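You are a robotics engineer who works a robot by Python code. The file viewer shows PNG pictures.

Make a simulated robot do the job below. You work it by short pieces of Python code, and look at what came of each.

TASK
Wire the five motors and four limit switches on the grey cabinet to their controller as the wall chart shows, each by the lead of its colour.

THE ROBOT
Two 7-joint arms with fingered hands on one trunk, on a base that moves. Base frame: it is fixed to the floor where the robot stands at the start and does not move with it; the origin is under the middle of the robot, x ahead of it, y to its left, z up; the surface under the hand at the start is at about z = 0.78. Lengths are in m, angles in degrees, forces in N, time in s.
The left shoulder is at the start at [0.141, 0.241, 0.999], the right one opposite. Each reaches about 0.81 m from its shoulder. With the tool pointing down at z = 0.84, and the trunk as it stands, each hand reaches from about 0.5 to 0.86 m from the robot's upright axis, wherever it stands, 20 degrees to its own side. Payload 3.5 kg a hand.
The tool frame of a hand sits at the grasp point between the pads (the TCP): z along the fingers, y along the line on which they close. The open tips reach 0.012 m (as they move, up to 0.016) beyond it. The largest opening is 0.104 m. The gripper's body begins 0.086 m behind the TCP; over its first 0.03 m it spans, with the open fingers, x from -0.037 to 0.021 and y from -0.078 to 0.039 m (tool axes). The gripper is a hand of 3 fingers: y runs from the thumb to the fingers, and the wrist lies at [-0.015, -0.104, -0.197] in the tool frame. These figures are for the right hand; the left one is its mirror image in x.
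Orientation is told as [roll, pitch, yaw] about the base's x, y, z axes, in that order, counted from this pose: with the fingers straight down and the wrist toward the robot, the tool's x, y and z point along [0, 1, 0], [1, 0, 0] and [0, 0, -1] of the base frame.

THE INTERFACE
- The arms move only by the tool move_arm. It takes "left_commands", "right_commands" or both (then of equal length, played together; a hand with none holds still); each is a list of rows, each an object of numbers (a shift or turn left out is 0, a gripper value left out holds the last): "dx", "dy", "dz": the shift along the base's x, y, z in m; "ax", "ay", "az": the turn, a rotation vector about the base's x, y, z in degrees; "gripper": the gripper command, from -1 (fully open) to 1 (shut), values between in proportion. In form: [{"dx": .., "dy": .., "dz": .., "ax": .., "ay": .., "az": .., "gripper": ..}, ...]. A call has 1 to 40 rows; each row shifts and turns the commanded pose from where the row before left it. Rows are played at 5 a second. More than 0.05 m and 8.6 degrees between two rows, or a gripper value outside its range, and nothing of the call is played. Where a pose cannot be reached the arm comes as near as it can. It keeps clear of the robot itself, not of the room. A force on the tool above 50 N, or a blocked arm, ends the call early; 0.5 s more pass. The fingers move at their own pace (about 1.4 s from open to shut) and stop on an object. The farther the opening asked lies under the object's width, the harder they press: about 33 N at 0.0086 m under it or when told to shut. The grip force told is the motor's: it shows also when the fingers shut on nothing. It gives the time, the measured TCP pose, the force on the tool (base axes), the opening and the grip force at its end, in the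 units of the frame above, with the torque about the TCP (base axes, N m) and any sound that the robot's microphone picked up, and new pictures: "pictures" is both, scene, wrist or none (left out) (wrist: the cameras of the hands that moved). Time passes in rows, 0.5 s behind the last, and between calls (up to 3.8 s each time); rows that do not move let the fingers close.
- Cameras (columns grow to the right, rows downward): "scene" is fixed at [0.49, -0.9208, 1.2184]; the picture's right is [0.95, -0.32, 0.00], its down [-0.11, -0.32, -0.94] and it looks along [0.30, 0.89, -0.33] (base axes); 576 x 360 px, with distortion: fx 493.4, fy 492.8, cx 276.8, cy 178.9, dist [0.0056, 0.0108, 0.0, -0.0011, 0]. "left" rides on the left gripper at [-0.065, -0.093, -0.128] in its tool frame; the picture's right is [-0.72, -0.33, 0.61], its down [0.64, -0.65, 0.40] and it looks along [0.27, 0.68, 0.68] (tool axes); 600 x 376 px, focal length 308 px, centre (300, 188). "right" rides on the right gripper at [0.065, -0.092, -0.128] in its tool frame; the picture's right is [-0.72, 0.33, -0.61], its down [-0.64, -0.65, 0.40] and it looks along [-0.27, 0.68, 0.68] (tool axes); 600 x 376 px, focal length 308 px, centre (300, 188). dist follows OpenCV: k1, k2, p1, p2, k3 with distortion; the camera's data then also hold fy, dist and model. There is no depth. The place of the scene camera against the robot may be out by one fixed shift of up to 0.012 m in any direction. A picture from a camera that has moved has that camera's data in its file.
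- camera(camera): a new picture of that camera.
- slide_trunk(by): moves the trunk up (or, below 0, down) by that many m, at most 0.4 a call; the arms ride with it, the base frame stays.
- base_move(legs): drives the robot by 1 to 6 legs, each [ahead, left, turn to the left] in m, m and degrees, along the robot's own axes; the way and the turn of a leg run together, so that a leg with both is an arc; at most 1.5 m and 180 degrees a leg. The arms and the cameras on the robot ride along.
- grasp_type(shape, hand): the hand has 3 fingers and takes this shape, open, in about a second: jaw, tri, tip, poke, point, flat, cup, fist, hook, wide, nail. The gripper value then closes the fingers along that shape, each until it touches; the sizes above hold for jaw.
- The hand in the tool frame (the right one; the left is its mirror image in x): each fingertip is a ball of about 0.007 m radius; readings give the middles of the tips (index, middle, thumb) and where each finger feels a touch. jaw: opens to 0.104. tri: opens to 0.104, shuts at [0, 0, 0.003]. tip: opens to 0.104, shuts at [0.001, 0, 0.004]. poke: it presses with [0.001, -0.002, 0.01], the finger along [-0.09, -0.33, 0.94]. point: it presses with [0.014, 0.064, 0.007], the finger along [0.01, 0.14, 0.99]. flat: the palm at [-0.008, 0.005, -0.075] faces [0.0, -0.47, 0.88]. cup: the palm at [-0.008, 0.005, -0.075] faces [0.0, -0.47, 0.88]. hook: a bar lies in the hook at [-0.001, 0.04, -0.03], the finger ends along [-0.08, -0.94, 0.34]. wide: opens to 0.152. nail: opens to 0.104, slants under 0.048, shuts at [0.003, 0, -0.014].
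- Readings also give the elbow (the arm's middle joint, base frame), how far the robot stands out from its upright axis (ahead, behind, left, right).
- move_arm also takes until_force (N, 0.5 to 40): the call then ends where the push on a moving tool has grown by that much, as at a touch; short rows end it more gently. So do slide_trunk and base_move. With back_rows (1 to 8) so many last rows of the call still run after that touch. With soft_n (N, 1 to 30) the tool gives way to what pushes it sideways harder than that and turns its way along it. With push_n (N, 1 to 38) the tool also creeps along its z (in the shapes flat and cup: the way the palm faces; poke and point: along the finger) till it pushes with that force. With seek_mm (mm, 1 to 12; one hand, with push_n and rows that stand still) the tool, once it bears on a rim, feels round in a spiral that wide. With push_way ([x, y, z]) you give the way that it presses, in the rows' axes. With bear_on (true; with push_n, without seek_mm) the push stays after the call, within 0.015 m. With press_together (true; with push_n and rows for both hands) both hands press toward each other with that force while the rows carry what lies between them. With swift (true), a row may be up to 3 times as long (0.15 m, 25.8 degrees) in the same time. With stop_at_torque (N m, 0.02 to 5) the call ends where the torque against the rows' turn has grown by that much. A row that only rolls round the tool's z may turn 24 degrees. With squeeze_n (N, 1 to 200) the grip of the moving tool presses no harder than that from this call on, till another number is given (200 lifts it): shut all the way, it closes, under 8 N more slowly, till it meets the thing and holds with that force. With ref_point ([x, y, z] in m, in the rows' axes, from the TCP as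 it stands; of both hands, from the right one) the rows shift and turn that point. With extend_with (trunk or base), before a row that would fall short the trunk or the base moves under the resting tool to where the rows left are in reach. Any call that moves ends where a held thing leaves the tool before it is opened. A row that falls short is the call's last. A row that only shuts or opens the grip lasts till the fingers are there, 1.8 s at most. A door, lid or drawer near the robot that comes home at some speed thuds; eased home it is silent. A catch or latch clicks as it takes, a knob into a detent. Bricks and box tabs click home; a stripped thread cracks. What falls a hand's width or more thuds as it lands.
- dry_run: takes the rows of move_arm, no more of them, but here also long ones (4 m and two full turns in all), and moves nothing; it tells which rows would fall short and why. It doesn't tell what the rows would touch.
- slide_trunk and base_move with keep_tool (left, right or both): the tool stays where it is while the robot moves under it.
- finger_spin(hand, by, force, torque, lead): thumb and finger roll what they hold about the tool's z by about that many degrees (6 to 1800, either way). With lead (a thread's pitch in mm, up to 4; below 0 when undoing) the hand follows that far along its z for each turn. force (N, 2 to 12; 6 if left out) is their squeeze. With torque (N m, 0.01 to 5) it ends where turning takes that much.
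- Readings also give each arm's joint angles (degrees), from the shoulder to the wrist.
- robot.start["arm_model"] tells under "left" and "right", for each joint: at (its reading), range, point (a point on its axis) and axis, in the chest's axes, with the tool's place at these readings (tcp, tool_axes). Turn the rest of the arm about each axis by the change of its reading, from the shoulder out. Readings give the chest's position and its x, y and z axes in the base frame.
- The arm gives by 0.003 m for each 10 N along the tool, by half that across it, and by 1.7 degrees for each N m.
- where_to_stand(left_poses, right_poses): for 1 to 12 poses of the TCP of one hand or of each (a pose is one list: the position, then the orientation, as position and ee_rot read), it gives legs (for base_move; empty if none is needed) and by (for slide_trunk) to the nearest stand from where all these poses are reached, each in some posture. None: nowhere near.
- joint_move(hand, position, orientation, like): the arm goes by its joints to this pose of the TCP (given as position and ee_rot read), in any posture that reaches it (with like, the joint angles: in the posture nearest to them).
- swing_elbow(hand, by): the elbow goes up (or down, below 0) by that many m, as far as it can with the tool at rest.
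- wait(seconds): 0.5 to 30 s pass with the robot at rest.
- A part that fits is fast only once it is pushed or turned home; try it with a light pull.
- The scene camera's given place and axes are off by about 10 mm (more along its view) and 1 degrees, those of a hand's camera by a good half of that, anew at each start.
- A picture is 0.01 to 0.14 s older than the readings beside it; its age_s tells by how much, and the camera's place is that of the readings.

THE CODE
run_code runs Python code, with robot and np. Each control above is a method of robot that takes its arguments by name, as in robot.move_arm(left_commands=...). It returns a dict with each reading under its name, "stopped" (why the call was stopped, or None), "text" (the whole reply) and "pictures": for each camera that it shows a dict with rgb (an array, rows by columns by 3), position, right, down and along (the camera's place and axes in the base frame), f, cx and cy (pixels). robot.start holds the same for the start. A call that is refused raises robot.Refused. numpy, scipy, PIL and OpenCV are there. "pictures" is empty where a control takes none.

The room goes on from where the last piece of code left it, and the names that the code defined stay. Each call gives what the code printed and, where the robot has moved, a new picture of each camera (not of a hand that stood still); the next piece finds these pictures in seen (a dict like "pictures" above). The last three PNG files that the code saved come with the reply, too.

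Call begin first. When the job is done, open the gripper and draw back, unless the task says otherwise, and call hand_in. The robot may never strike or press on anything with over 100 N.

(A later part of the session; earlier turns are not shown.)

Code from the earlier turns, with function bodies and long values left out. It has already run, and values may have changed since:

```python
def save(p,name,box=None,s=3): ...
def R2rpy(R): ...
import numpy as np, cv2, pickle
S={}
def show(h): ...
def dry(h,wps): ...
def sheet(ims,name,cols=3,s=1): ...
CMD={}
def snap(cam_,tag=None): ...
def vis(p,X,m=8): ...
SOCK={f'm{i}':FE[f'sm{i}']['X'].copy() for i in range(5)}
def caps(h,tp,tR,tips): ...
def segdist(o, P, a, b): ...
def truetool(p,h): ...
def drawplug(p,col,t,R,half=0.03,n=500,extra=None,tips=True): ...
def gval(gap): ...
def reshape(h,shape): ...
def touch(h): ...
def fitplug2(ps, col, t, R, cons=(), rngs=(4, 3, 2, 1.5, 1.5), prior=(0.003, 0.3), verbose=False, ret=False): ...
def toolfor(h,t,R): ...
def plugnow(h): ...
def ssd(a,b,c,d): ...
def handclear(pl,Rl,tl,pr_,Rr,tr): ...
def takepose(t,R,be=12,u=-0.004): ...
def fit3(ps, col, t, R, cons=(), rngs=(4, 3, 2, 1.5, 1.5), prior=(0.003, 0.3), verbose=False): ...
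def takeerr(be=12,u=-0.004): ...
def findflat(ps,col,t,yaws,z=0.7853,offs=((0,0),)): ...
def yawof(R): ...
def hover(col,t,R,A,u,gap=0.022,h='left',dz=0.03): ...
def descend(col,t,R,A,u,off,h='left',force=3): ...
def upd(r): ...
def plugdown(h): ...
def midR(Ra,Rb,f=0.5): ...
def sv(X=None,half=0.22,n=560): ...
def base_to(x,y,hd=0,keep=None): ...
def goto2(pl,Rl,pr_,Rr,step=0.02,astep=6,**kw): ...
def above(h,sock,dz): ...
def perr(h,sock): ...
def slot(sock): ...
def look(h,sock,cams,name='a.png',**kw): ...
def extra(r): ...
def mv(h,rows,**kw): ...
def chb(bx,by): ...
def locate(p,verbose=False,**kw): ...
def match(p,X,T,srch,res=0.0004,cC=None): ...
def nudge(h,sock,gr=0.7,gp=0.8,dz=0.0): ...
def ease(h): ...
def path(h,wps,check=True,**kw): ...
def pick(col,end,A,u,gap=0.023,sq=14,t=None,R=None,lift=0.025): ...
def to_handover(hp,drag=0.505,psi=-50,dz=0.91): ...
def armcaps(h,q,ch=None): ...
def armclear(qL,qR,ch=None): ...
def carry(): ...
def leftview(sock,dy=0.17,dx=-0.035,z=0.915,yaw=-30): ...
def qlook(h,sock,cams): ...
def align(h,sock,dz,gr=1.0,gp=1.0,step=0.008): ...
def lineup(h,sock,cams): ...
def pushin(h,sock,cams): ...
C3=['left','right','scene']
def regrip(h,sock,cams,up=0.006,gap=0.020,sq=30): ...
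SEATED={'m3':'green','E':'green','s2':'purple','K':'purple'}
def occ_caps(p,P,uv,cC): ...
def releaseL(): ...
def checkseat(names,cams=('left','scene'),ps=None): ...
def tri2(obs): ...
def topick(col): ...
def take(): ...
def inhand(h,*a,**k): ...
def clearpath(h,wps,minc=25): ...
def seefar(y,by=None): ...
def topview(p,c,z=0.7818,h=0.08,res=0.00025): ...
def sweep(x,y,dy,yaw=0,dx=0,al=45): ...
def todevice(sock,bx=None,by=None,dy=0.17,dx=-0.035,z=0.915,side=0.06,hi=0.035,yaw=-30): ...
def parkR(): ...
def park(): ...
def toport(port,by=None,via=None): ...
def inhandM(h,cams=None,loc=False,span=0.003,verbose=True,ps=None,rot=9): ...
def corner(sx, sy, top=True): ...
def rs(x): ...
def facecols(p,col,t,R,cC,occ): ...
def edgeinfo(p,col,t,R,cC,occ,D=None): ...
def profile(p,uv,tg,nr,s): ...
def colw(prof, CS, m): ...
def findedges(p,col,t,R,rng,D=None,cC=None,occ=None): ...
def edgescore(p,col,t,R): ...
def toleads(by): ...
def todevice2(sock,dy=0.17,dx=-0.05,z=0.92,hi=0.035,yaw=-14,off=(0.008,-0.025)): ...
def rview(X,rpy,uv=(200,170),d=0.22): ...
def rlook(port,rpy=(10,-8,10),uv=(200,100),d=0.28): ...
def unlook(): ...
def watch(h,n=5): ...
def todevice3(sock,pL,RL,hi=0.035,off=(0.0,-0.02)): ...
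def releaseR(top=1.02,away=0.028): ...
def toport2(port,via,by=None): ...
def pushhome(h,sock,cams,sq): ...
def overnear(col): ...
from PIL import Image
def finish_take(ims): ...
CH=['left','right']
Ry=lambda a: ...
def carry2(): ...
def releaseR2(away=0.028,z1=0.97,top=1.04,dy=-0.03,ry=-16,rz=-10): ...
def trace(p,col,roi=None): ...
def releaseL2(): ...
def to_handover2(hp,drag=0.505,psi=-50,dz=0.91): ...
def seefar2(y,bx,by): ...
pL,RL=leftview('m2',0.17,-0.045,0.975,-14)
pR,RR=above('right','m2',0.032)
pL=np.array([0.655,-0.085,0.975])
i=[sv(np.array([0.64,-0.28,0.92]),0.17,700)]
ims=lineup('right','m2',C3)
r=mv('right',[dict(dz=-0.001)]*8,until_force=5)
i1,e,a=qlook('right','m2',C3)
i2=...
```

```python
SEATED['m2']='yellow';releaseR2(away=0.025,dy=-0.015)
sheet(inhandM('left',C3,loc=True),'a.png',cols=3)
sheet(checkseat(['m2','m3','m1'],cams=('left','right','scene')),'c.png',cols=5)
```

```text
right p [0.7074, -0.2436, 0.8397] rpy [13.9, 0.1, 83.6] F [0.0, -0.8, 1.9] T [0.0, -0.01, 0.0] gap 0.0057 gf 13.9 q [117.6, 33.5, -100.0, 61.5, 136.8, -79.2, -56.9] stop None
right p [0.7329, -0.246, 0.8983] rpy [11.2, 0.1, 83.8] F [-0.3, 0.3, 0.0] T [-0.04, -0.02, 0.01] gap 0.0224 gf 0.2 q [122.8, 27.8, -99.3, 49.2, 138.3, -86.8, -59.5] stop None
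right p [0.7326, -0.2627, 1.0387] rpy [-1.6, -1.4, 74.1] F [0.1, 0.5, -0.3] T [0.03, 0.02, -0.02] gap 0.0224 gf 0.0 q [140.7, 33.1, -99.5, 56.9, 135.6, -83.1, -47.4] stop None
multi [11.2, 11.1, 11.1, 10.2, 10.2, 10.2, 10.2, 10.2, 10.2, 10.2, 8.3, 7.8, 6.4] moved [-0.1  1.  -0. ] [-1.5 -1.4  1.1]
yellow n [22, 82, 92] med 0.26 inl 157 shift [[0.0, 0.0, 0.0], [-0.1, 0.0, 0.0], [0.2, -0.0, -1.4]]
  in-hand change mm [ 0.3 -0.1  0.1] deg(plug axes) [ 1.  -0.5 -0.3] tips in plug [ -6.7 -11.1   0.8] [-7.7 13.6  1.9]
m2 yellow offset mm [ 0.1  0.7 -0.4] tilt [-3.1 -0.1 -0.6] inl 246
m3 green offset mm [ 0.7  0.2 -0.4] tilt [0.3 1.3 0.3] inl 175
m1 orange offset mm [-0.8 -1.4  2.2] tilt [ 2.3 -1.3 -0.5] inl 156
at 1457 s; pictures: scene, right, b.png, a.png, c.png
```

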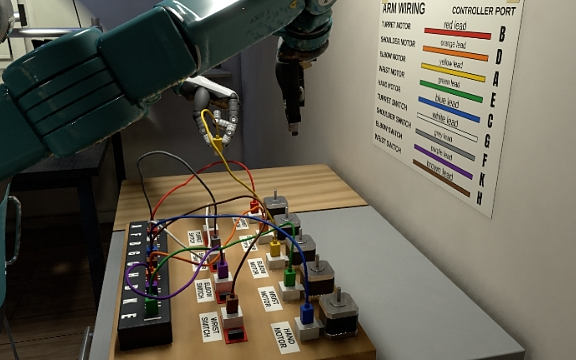

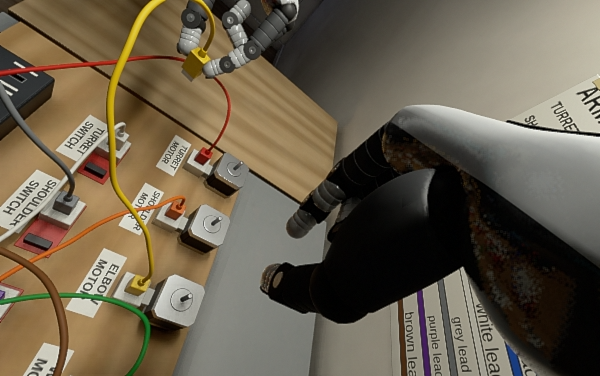

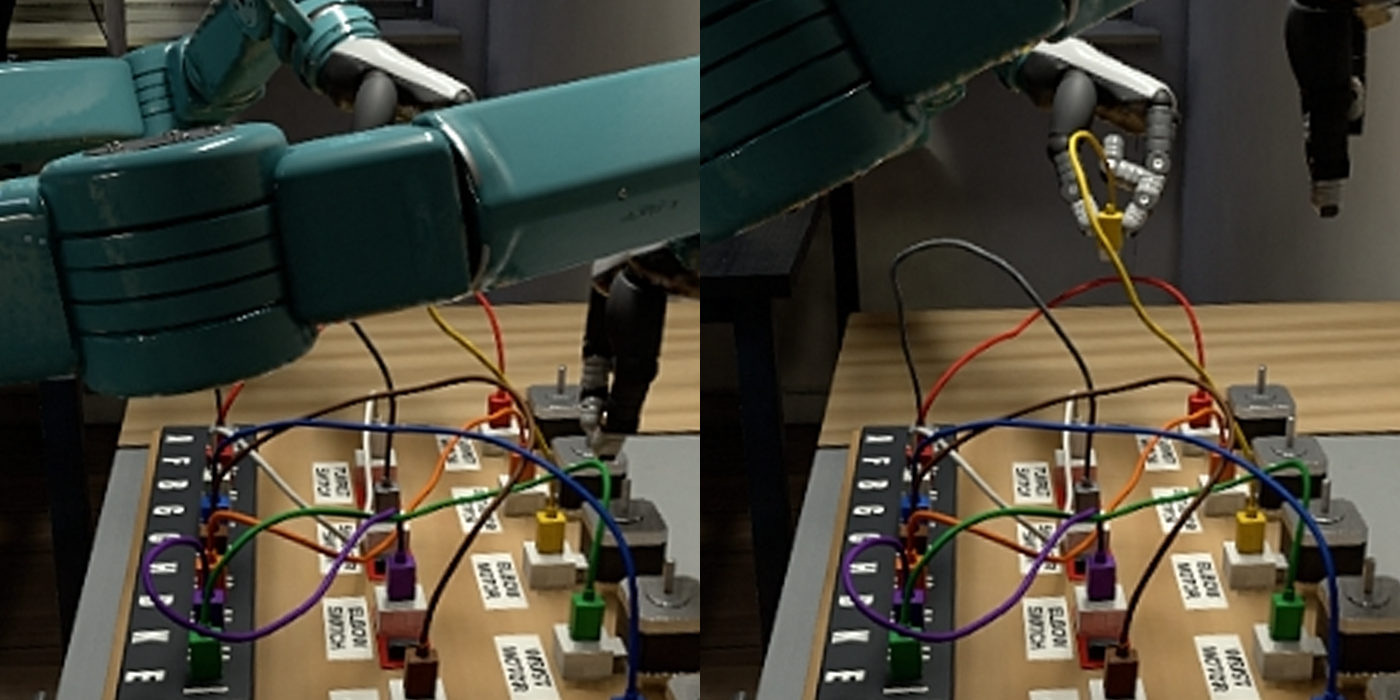

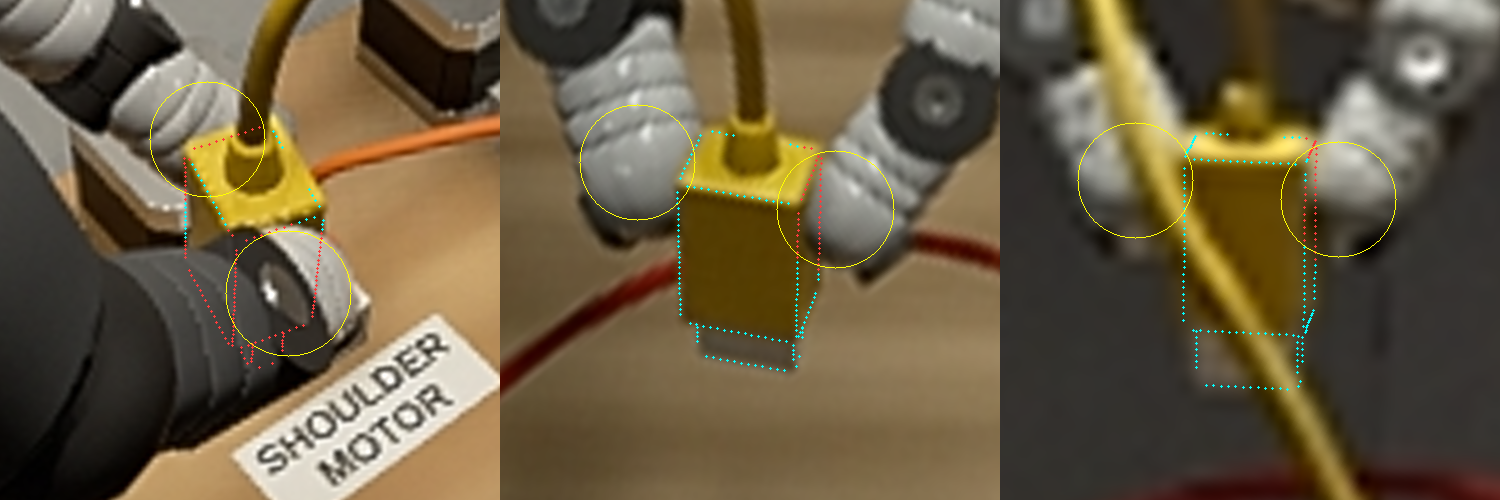

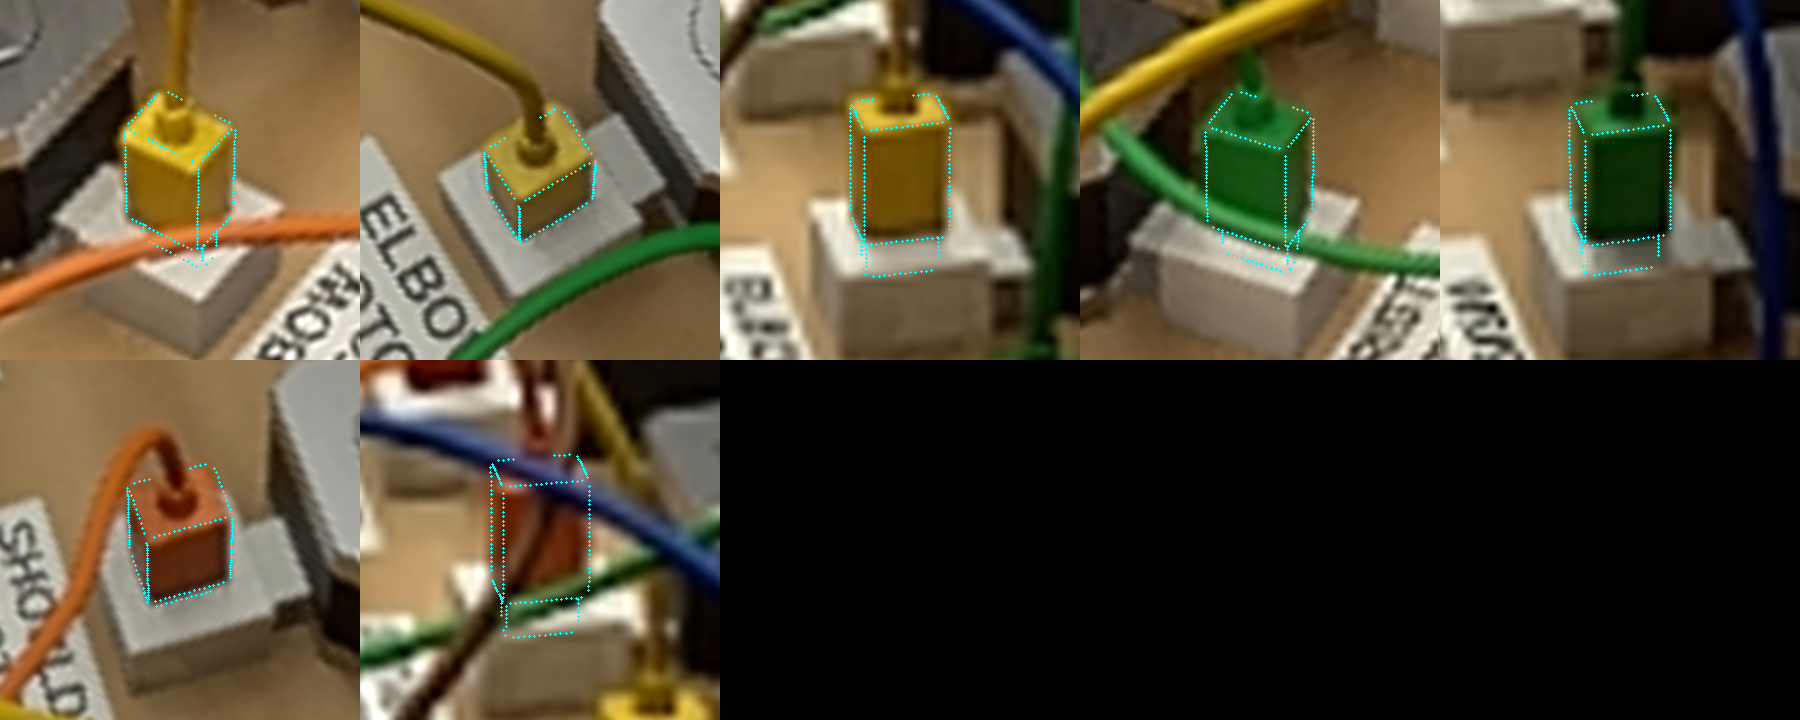

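```python
park();base_to(0.02,-0.02,keep='left')
ims=toport2('A',[[0.59,-0.075,0.965],[0.54,-0.08,0.945],[0.53,-0.088,0.905]]);sheet(ims,'a.png',cols=3)
```

```text
right p [0.4939, -0.5445, 1.0519] rpy [-0.5, -19.9, 0.1] F [1.0, -0.3, -0.5] T [0.02, -0.02, 0.0] gap 0.0224 gf 0.0 q [153.7, 106.9, -76.1, 121.4, 94.5, -89.4, 14.1] stop None
base [0.0197, -0.0214, -1.0] None
base [-0.0366, 0.0114, -0.9] None
left p [0.6538, -0.0855, 0.9755] rpy [-42.2, -2.0, -16.0] F [-0.2, -0.1, 0.4] T [0.0, -0.04, 0.0] gap 0.012 gf 7.1 q [106.2, 8.8, -61.2, 63.8, 78.6, -58.6, 49.4] stop None
left p [0.529, -0.0878, 0.89] rpy [-44.5, -2.3, -2.4] F [-0.5, -0.3, -0.1] T [-0.03, 0.0, 0.02] gap 0.012 gf 6.8 q [92.4, 20.9, -69.9, 112.1, 41.0, -66.0, 102.2] stop None
base [-0.1103, 0.0144, -0.8] None
view tcp [ 0.442 -0.227  0.884] cam [ 0.326 -0.205  1.007]
  arm clearance (130, 3, 1)
right p [0.4397, -0.2263, 0.885] rpy [9.8, -8.3, 10.0] F [0.3, -1.0, 0.4] T [-0.01, -0.02, 0.01] gap 0.0224 gf 0.1 q [124.8, 72.6, -95.0, 127.8, 71.2, -57.3, 54.6] stop None
multi [10.2, 10.1, 10.1, 10.1, 10.1, 10.1, 10.1, 10.1, 10.1, 9.8, 9.5, 7.6, 5.9] moved [-1.4  0.6 -0.3] [ 1.4  0.3 -2.1]
yellow n [26, 94, 93] med 0.32 inl 159 shift [[-0.0, -0.0, -0.0], [-0.0, 0.0, 0.0], [0.2, 0.0, 0.0]]
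  in-hand change mm [-0.  -0.1 -0. ] deg(plug axes) [-0.2  0.   0.1] tips in plug [ -5.2 -10.7   1.8] [-6.1 14.9  2.6]
[[-0.0007, 0.0113, 0.0044], [0.0077, -0.0022, -0.0583], [0.0001, -0.0142, 0.002]]
locate left 12 med err 0.088 [ 0.2 -1.  -0.3] [-0.11  0.08  0.04]
locate right 12 med err 0.176 [0.3 0.4 0. ] [ 0.07 -0.04  0.01]
yellow n [31, 95, 94] med 0.34 inl 163 shift [[-0.0, -0.0, -0.0], [-0.0, 0.0, 0.0], [0.2, 0.0, 0.0]]
  in-hand change mm [ 0. -0. -0.] deg(plug axes) [0.1 0.  0. ] tips in plug [ -5.2 -10.7   1.8] [-6.1 14.8  2.6]
  tongue tip vs A (ex,ey,z) mm [ 1.7  5.4 27.1] tilt deg [-0.4 -1.6 -1.2]
at 1483 s; pictures: scene, right, left, b.png, a.png
```

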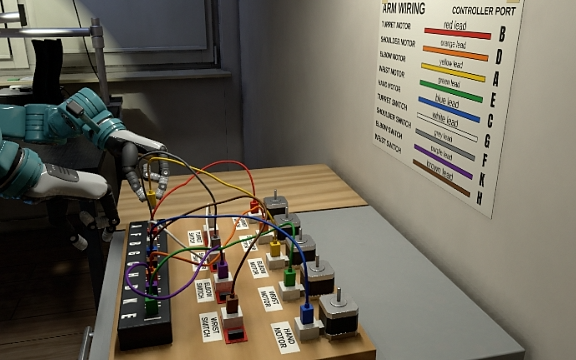

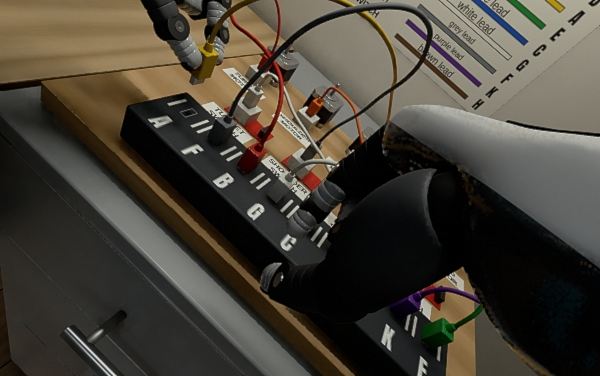

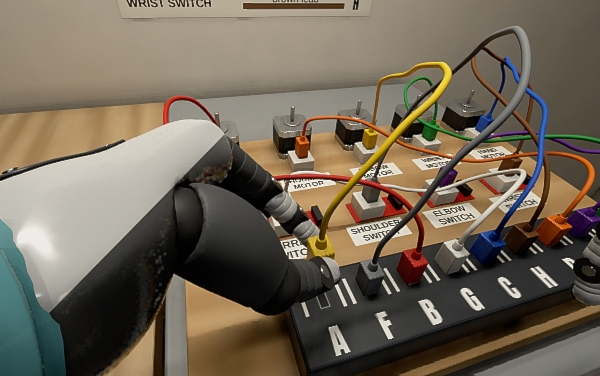

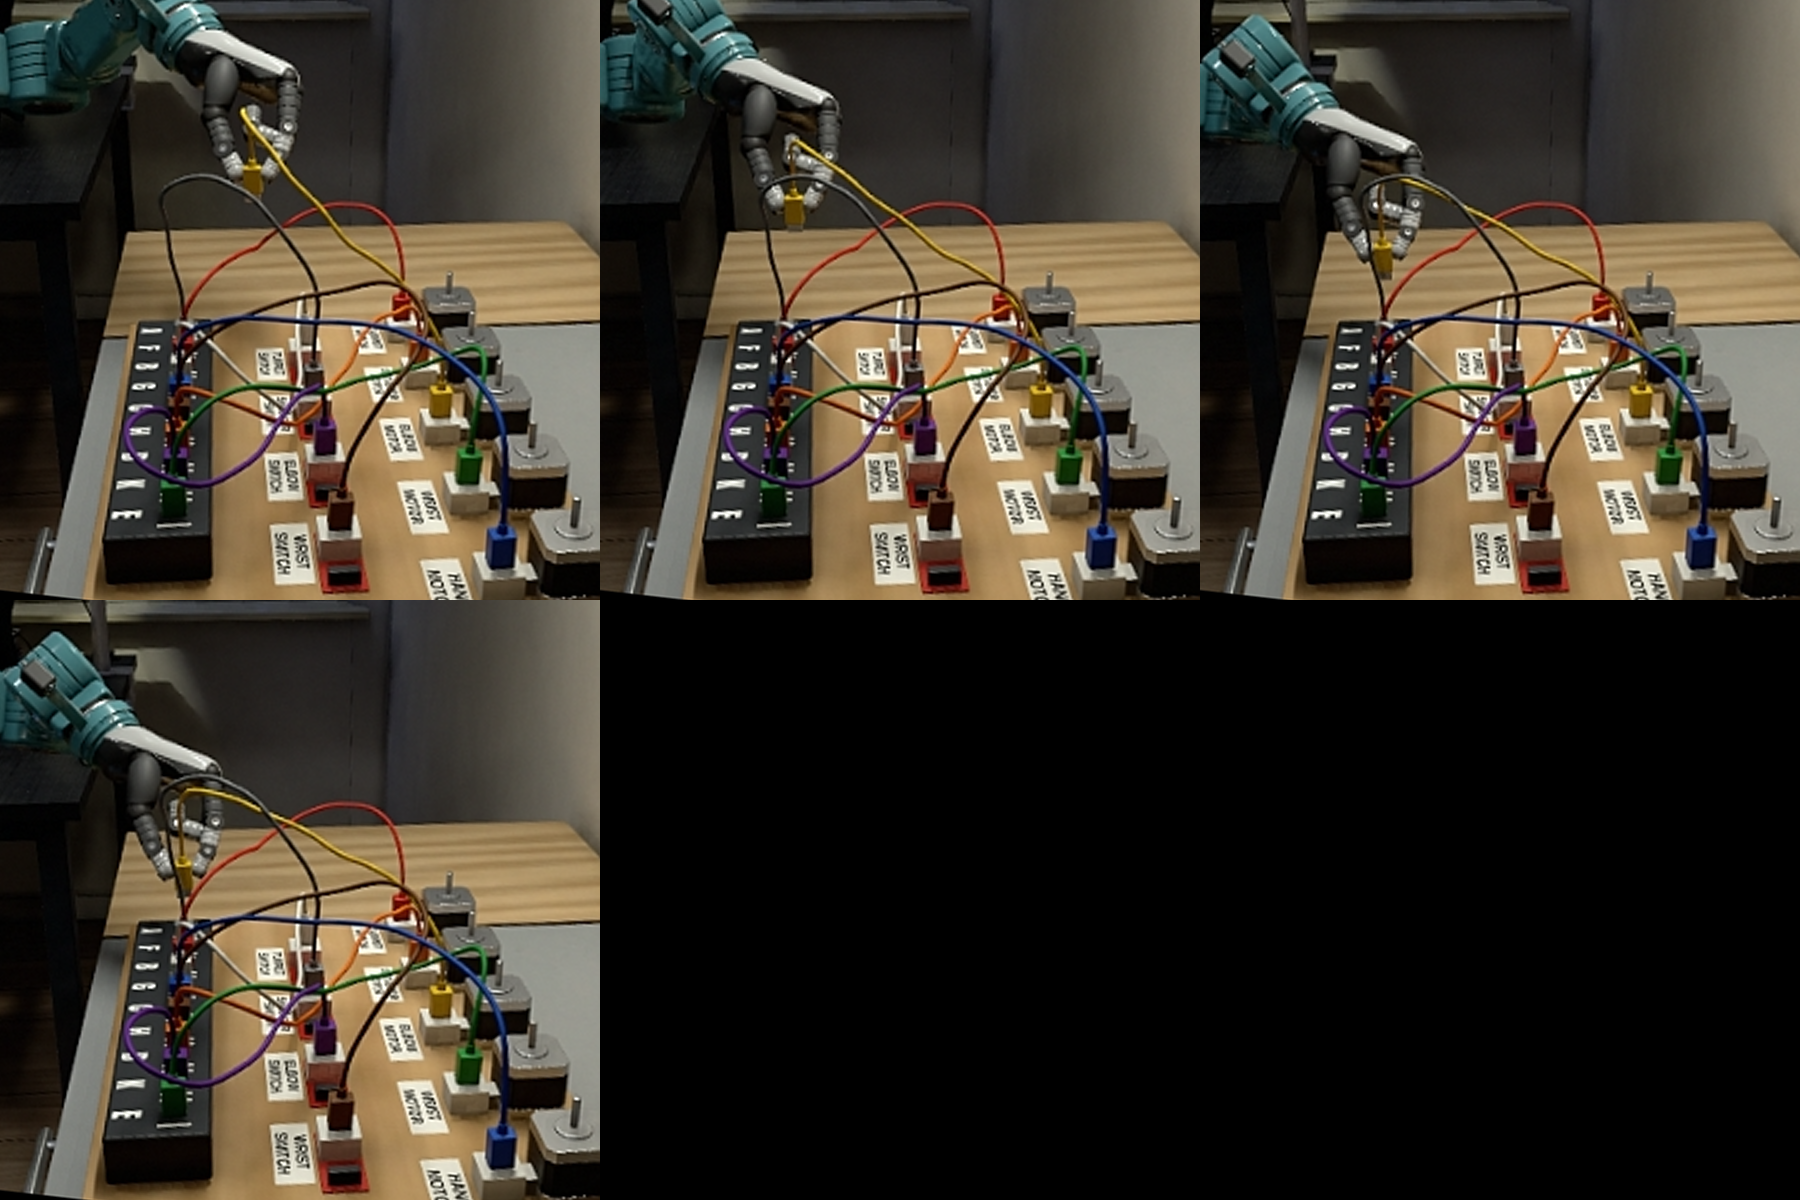

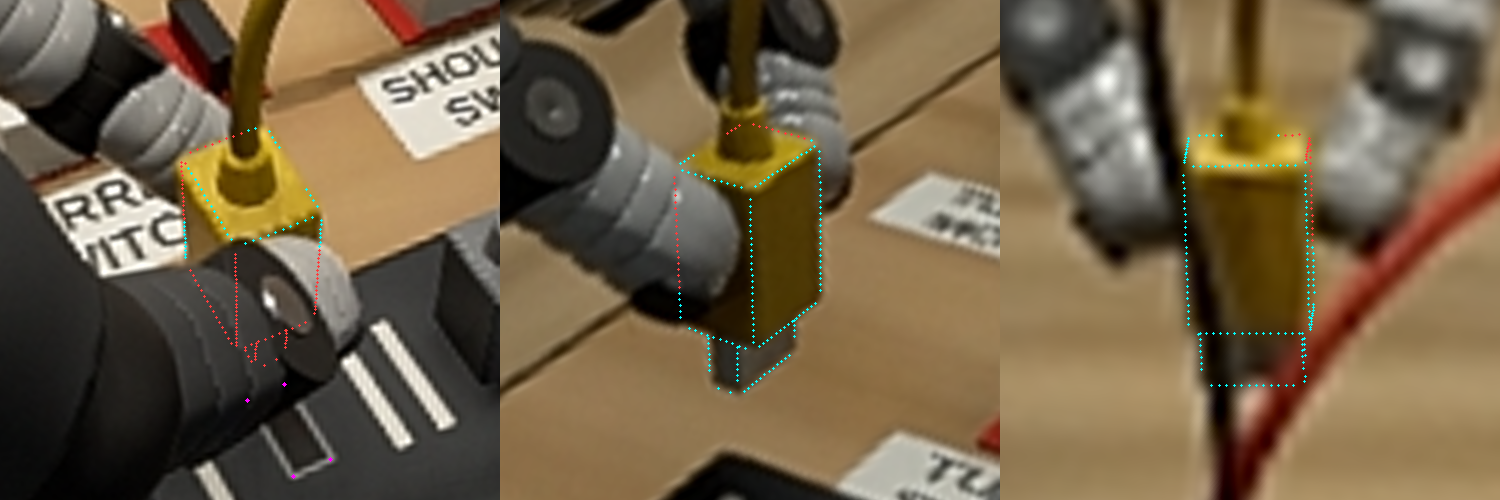

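```python
ims=lineup('left','A',CH);show('left')
r=mv('left',[dict(dz=-0.001)]*8,until_force=5);show('left');print(S['left_fingertips'])
i2,e,a=qlook('left','A',CH);sheet(ims+i2,'a.png',cols=2)
```

```text
loc ['left', 'right'] shift 0.0  tongue tip vs A (ex,ey,z) mm [ 1.1 -0.8  6.7] tilt deg [-0.2 -0.2 -0.2]
   loc ['left', 'right'] shift 0.0  tongue tip vs A (ex,ey,z) mm [0.5 0.8 2.1] tilt deg [ 1.1 -2.  -1.5]
   loc ['left', 'right'] shift 0.0  tongue tip vs A (ex,ey,z) mm [-0.2  0.2  2.4] tilt deg [ 0.5 -0.9 -0.6]
left p [0.5269, -0.0918, 0.8647] rpy [-44.7, 0.6, -0.4] F [-0.1, 0.8, -0.6] T [0.0, -0.03, -0.02] gap 0.0103 gf 6.9 q [92.9, 16.3, -69.9, 93.6, 46.2, -57.8, 93.1] stop None
left p [0.5291, -0.0904, 0.8618] rpy [-44.8, 0.4, -0.6] F [0.8, 0.7, 2.0] T [0.0, 0.0, 0.0] gap 0.0107 gf 13.6 q [92.3, 16.6, -70.0, 93.6, 45.6, -57.2, 93.0] stop None
[[-0.0006, 0.0108, 0.0037], [0.0077, -0.0022, -0.0583], [-0.0015, -0.0141, 0.0035]]
   loc ['left', 'right'] shift 0.0  tongue tip vs A (ex,ey,z) mm [-0.1  0.7 -1.7] tilt deg [-1.1  0.8  1.5]
at 1489 s; pictures: scene, left, a.png
```

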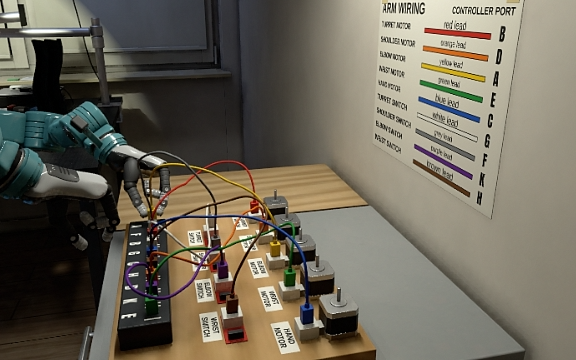

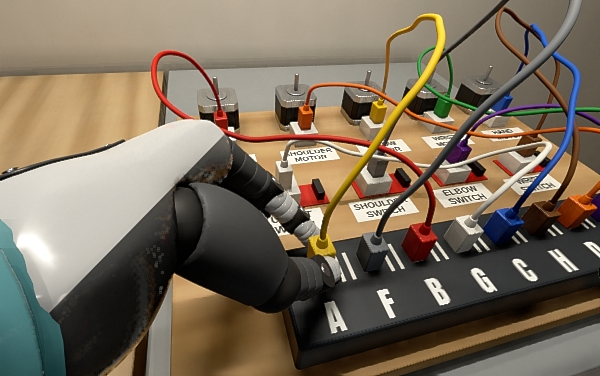

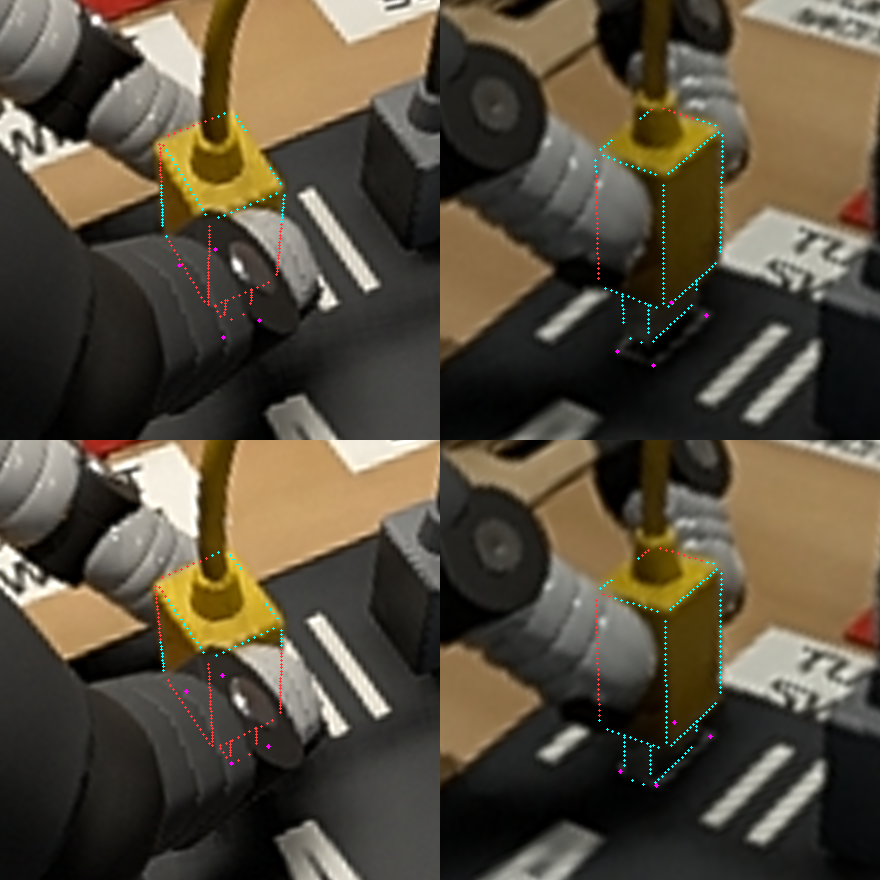

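```python
i2,ok=pushhome('left','A',CH,22)
print(ok, i2)
```

```text
left p [0.5293, -0.09, 0.859] rpy [-45.0, 0.3, -0.4] F [-0.3, 0.9, 6.4] T [0.0, -0.02, -0.04] gap 0.0109 gf 21.8 q [91.9, 16.6, -70.0, 93.6, 45.2, -56.9, 93.0] stop None
   loc ['left', 'right'] shift 0.0  tongue tip vs A (ex,ey,z) mm [ 0.   0.6 -1.8] tilt deg [-1.5  1.6  1.9]
  extra {'heard': 'snap'}
left p [0.5284, -0.0916, 0.8524] rpy [-45.1, 0.0, -0.5] F [0.8, 2.6, 14.4] T [-0.01, 0.0, -0.02] gap 0.0108 gf 22.3 q [90.8, 16.5, -70.2, 93.4, 44.0, -56.0, 93.1] stop None
   loc ['left', 'right'] shift 0.0  tongue tip vs A (ex,ey,z) mm [ 0.9  0.2 -8.2] tilt deg [0.6 0.2 1.6]
SNAP
True [array([[[108, 105,  99],
        [111, 108, 102],
        [114, 110, 104],
        ...,
        [181, 145, 102],
        [189, 153, 112],
        [194, 159, 119]],

       [[115, 112, 106],
        [120, 116, 110],
        [123, 119, 113],
        ...,
        [182, 146, 104],
        [190, 155, 113],
        [197, 162, 122]],

       [[123, 119, 113],
        [127, 123, 117],
        [131, 127, 121],
        ...,
        [183, 147, 104],
        [192, 157, 115],
        [199, 165, 124]],

       ...,

       [[ 11,  11,  12],
        [ 10,  10,  11],
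        [ 10,  10,  11],
        ...,
        [ 70,  70,  67],
        [ 70,  70,  67],
        [ 70,  70,  67]],

       [[ 11,  11,  12],
        [ 10,  11,  11],
        [ 10,  10,  11],
        ...,
        [ 70,  69,  67],
        [ 70,  69,  67],
        [ 70,  69,  67]],

       [[ 11,  11,  12],
        [ 10,  11,  12],
        [ 10,  10,  11],
        ...,
        [ 70,  69,  67],
        [ 70,  69,  67],
        [ 70,  69,  67]]], shape=(440, 440, 3), dtype=uint8), array([[[ 18,  14,   9],
        [ 19,  15,  11],
        [ 21,  17,  12],
        ...,
        [166, 134,  91],
        [167, 136,  94],
        [169, 138,  97]],

       [[ 21,  16,  12],
        [ 23,  18,  13],
        [ 25,  20,  14],
        ...,
        [168, 137,  94],
        [170, 139,  96],
        [171, 141,  99]],

       [[ 23,  19,  14],
        [ 25,  20,  15],
        [ 27,  21,  15],
        ...,
        [170, 139,  96],
        [173, 142,  99],
        [175, 144, 102]],

       ...,

       [[  4,   6,   6],
        [  4,   6,   6],
        [  4,   6,   6],
        ...,
        [ 38,  39,  39],
        [ 38,  39,  39],
        [ 38,  39,  38]],

       [[  3,   5,   5],
        [  3,   5,   5],
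        [  3,   5,   5],
        ...,
        [ 38,  39,  39],
        [ 38,  39,  39],
        [ 38,  39,  38]],

       [[  2,   4,   4],
        [  3,   5,   5],
        [  3,   4,   5],
        ...,
        [ 39,  39,  39],
        [ 39,  39,  39],
        [ 38,  39,  39]]], shape=(440, 440, 3), dtype=uint8)]
at 1493 s; pictures: scene, left
```

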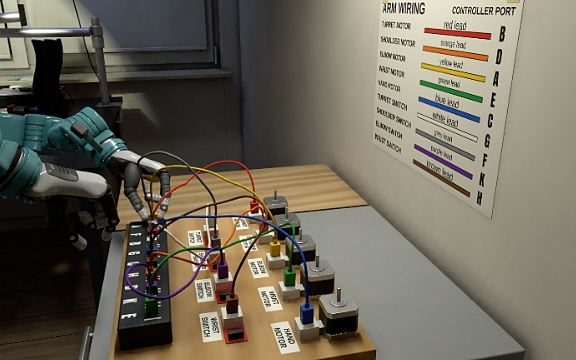

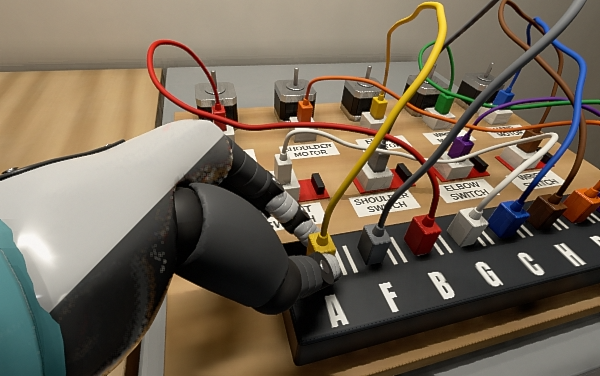

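```python
SEATED['A']='yellow'
r=releaseL2()
print(SEATED)
import inspect
```

```text
left p [0.5284, -0.0916, 0.8529] rpy [-44.8, 0.6, -0.5] F [0.7, 0.3, 2.1] T [0.0, -0.01, 0.05] gap 0.0101 gf 22.0 q [91.2, 16.4, -70.0, 93.4, 44.6, -56.9, 92.9] stop None
left p [0.4979, 0.0297, 0.9021] rpy [-44.7, 0.7, -0.5] F [-0.5, 0.4, 0.4] T [-0.03, -0.04, -0.03] gap 0.0246 gf 0.1 q [93.1, 38.7, -63.6, 112.4, 58.5, -59.9, 88.5] stop None
{'m3': 'green', 'E': 'green', 's2': 'purple', 'K': 'purple', 'm1': 'orange', 'D': 'orange', 's3': 'brown', 'H': 'brown', 'm4': 'blue', 'C': 'blue', 's0': 'white', 'G': 'white', 'm0': 'red', 'B': 'red', 's1': 'grey', 'F': 'grey', 'm2': 'yellow', 'A': 'yellow'}
at 1504 s; pictures: scene, left
```

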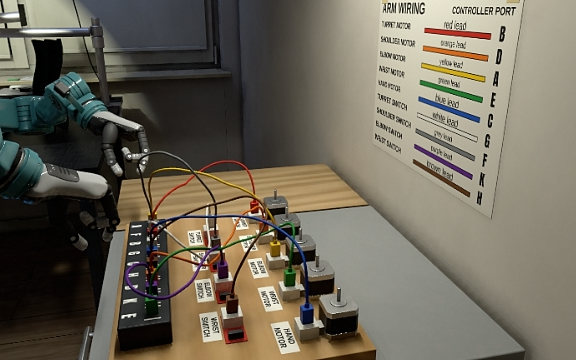

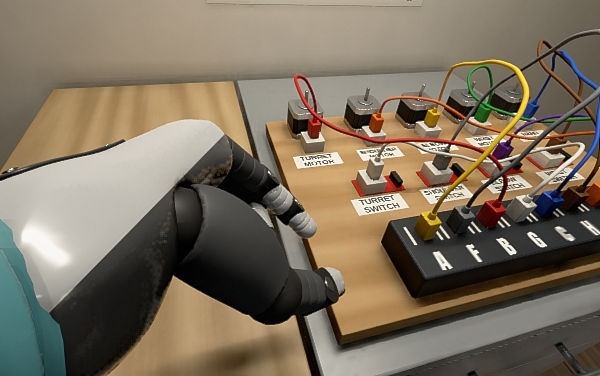

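```python
ps=[snap(c) for c in ('left','right')]
for p in ps: locate(p)
ims=checkseat(list('AFBGCHDKE'),ps=ps)
print(len(ims))
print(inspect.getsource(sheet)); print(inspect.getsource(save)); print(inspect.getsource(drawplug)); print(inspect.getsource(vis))
from PIL import Image
Image.fromarray(ps[1]['rgb']).resize((1200,752),Image.LANCZOS).save('/tmp/fin_r.png')
Image.fromarray(ps[0]['rgb']).resize((1200,752),Image.LANCZOS).save('/tmp/fin_l.png')
```

```text
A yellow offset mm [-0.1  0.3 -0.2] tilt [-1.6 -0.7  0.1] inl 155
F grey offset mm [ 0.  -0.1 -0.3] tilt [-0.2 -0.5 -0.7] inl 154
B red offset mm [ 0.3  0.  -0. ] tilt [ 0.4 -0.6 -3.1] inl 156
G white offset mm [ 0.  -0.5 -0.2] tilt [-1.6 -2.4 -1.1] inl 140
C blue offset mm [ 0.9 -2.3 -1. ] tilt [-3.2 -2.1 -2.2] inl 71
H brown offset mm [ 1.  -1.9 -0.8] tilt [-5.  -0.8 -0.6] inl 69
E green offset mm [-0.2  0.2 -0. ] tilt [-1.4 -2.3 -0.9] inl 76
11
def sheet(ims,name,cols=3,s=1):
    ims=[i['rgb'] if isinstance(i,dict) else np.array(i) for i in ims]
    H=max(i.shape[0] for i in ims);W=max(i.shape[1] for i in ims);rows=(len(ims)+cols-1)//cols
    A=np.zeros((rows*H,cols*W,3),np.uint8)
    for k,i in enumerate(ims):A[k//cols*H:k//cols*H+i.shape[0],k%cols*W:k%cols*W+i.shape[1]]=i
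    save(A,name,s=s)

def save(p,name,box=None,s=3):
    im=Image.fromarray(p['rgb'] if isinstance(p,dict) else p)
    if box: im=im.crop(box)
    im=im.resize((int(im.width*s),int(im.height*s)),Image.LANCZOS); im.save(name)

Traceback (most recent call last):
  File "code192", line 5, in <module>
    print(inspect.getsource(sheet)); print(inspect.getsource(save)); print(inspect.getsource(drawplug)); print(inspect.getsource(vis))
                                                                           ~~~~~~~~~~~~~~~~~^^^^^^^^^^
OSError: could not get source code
at 1504 s; pictures: none, as the robot has not moved
```

```python
from PIL import Image
sheet(ims,'/tmp/fin_sheet.png',cols=4)
Image.fromarray(ps[1]['rgb']).resize((1200,752),Image.LANCZOS).save('/tmp/fin_r.png')
Image.fromarray(ps[0]['rgb']).resize((1200,752),Image.LANCZOS).save('/tmp/fin_l.png')
print({k:v.round(3) for k,v in SOCK.items()})
print(CMD)
```

```text
{'m0': array([ 0.722, -0.068,  0.821]), 'm1': array([ 0.715, -0.157,  0.821]), 'm2': array([ 0.708, -0.247,  0.821]), 'm3': array([ 0.701, -0.336,  0.821]), 'm4': array([ 0.694, -0.426,  0.821]), 's0': array([ 0.629, -0.106,  0.821]), 's1': array([ 0.622, -0.195,  0.821]), 's2': array([ 0.615, -0.285,  0.821]), 's3': array([ 0.608, -0.374,  0.821]), 'A': array([ 0.53 , -0.097,  0.837]), 'F': array([ 0.527, -0.131,  0.837]), 'B': array([ 0.524, -0.165,  0.837]), 'G': array([ 0.522, -0.198,  0.837]), 'C': array([ 0.519, -0.232,  0.837]), 'H': array([ 0.517, -0.266,  0.837]), 'D': array([ 0.514, -0.3  ,  0.837]), 'K': array([ 0.511, -0.334,  0.837]), 'E': array([ 0.509, -0.368,  0.837])}
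{'left': (array([0.4975, 0.0303, 0.9033]), array([[-0.0066,  0.9999, -0.0087],
       [ 0.7113, -0.0014, -0.7029],
       [-0.7028, -0.0108, -0.7113]])), 'right': (array([ 0.4415, -0.2274,  0.8837]), array([[-0.1948,  0.9752,  0.1048],
       [ 0.9656,  0.172 ,  0.1948],
       [ 0.172 ,  0.1392, -0.9752]]))}
at 1504 s; pictures: fin_sheet.png, fin_r.png, fin_l.png
```

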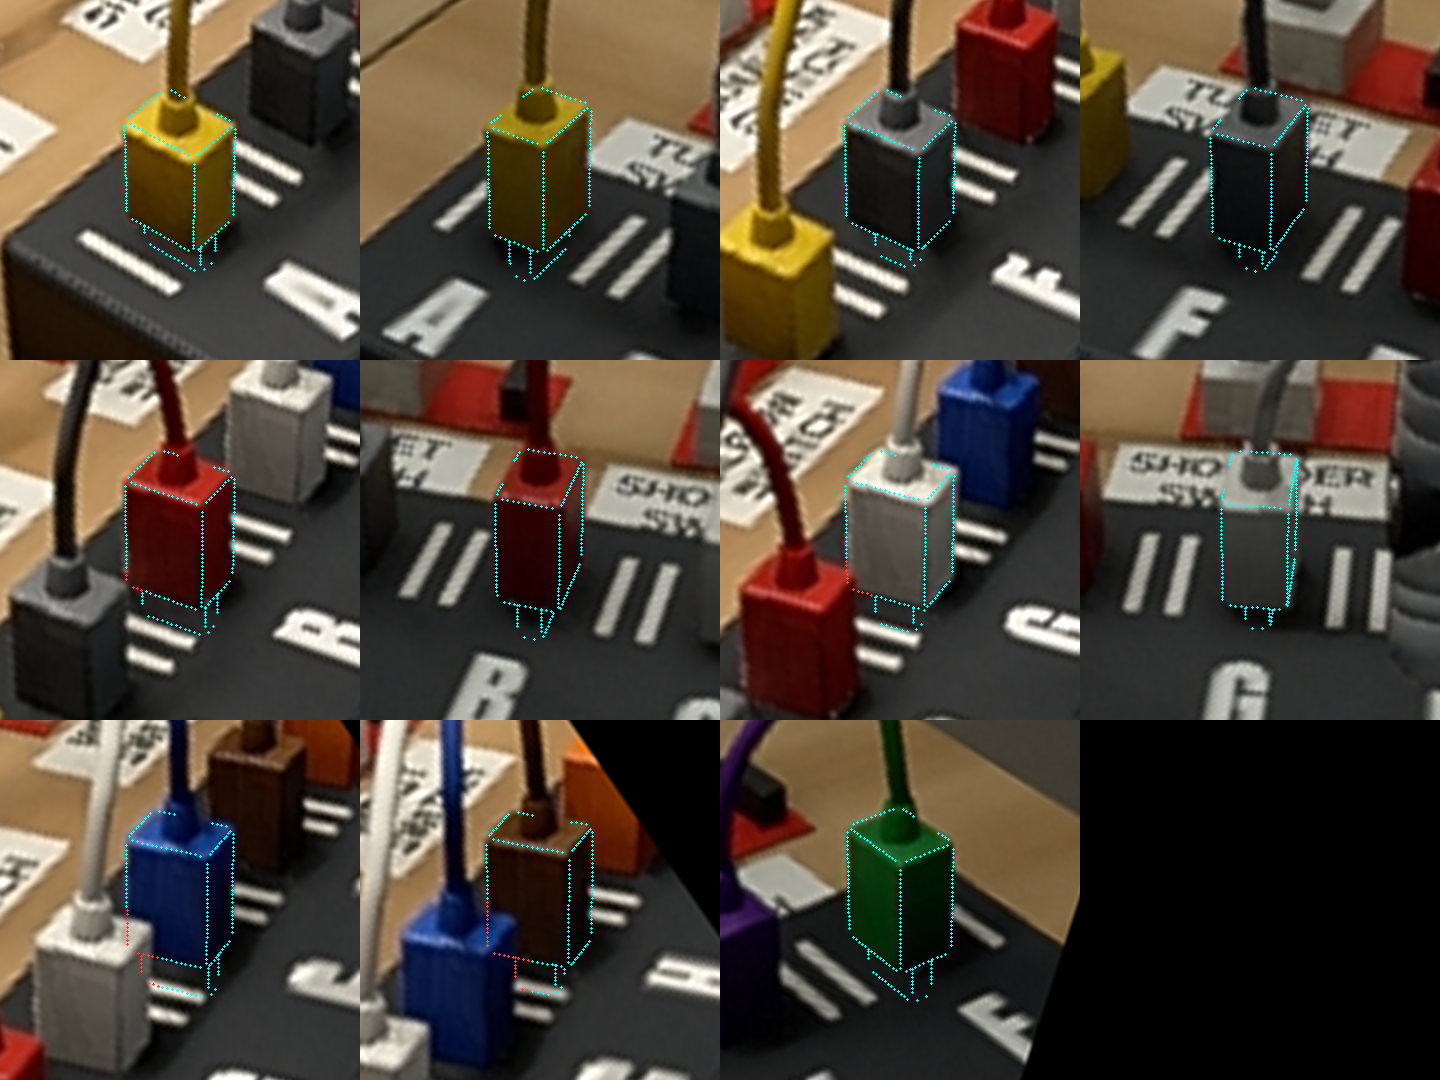

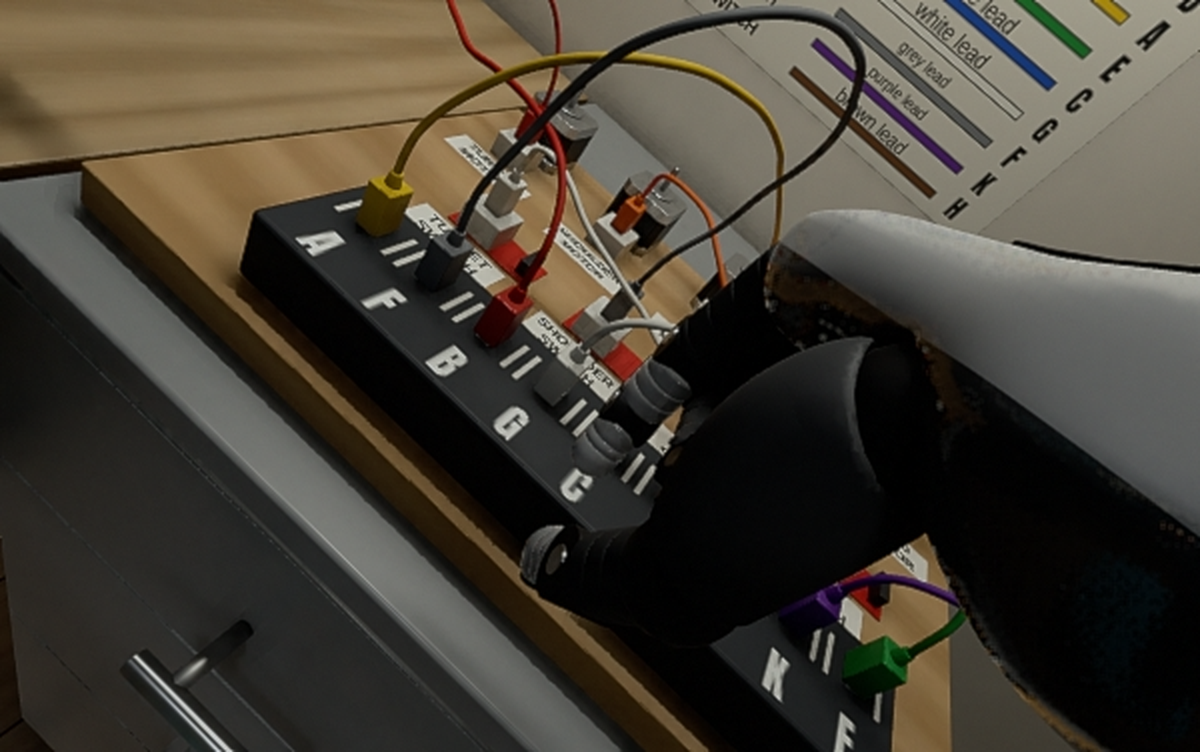

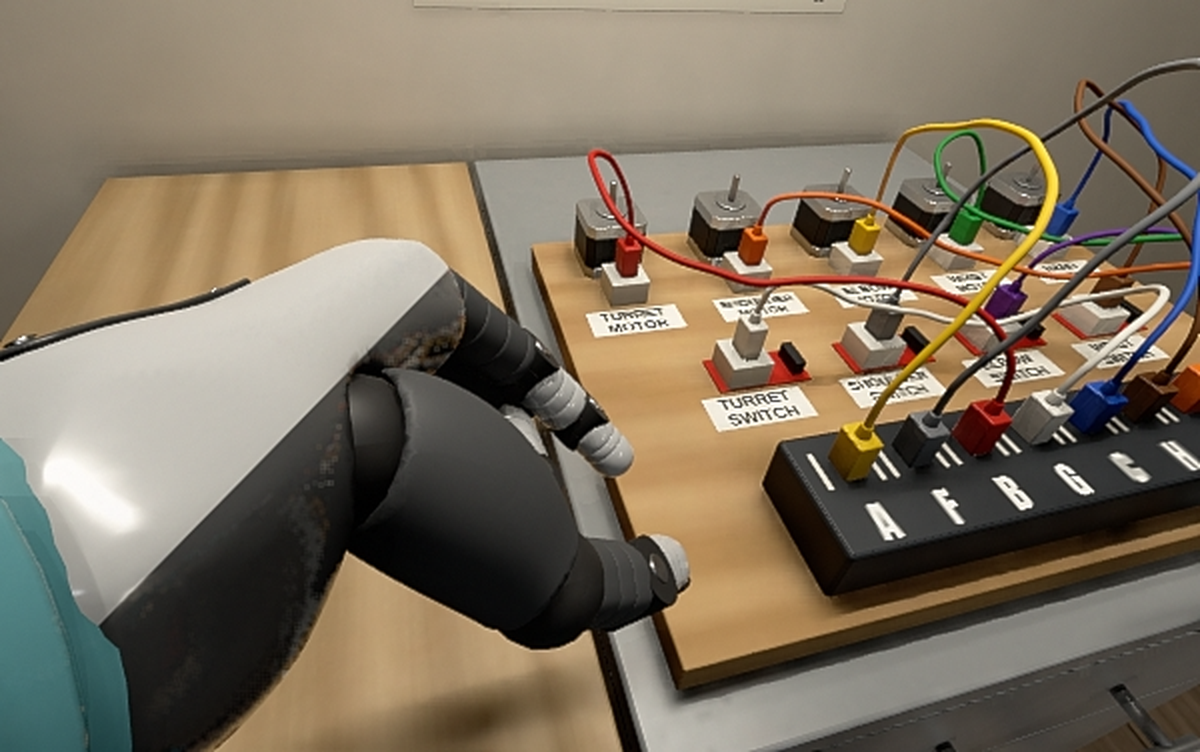

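```python
ims=checkseat(['m0','m1','m2','m3','m4','s0','s1','s2','s3'],ps=ps)
sheet(ims,'/tmp/fin_sheet.png',cols=4)
```

```text
m0 red offset mm [ 0.7  0.2 -0.2] tilt [-0.3 -2.2  2.2] inl 149
m1 orange offset mm [ 0.3 -0.2  0.1] tilt [-1.4 -5.9 -0.3] inl 175
m2 yellow offset mm [0.2 0.8 0.3] tilt [-4.7 -2.3  5.1] inl 93
m3 green offset mm [0.8 0.3 0.5] tilt [-5.1 -0.2  3.6] inl 102
m4 blue offset mm [ 0.5 -0.5  0.3] tilt [-5.6 -2.9  1.8] inl 82
s0 white offset mm [ 0.2 -0.1 -0.5] tilt [-0.  -1.2 -0. ] inl 166
s1 grey offset mm [-0.1 -0.1  0.3] tilt [ 1.  -0.2  0.9] inl 158
s2 purple offset mm [  7.  -10.9  -5. ] tilt [-9.7 -6.7 -0.2] inl 80
s3 brown offset mm [ 0.9 -0.4  0.4] tilt [-3.4  1.7  0.2] inl 91
at 1504 s; pictures: fin_sheet.png
```

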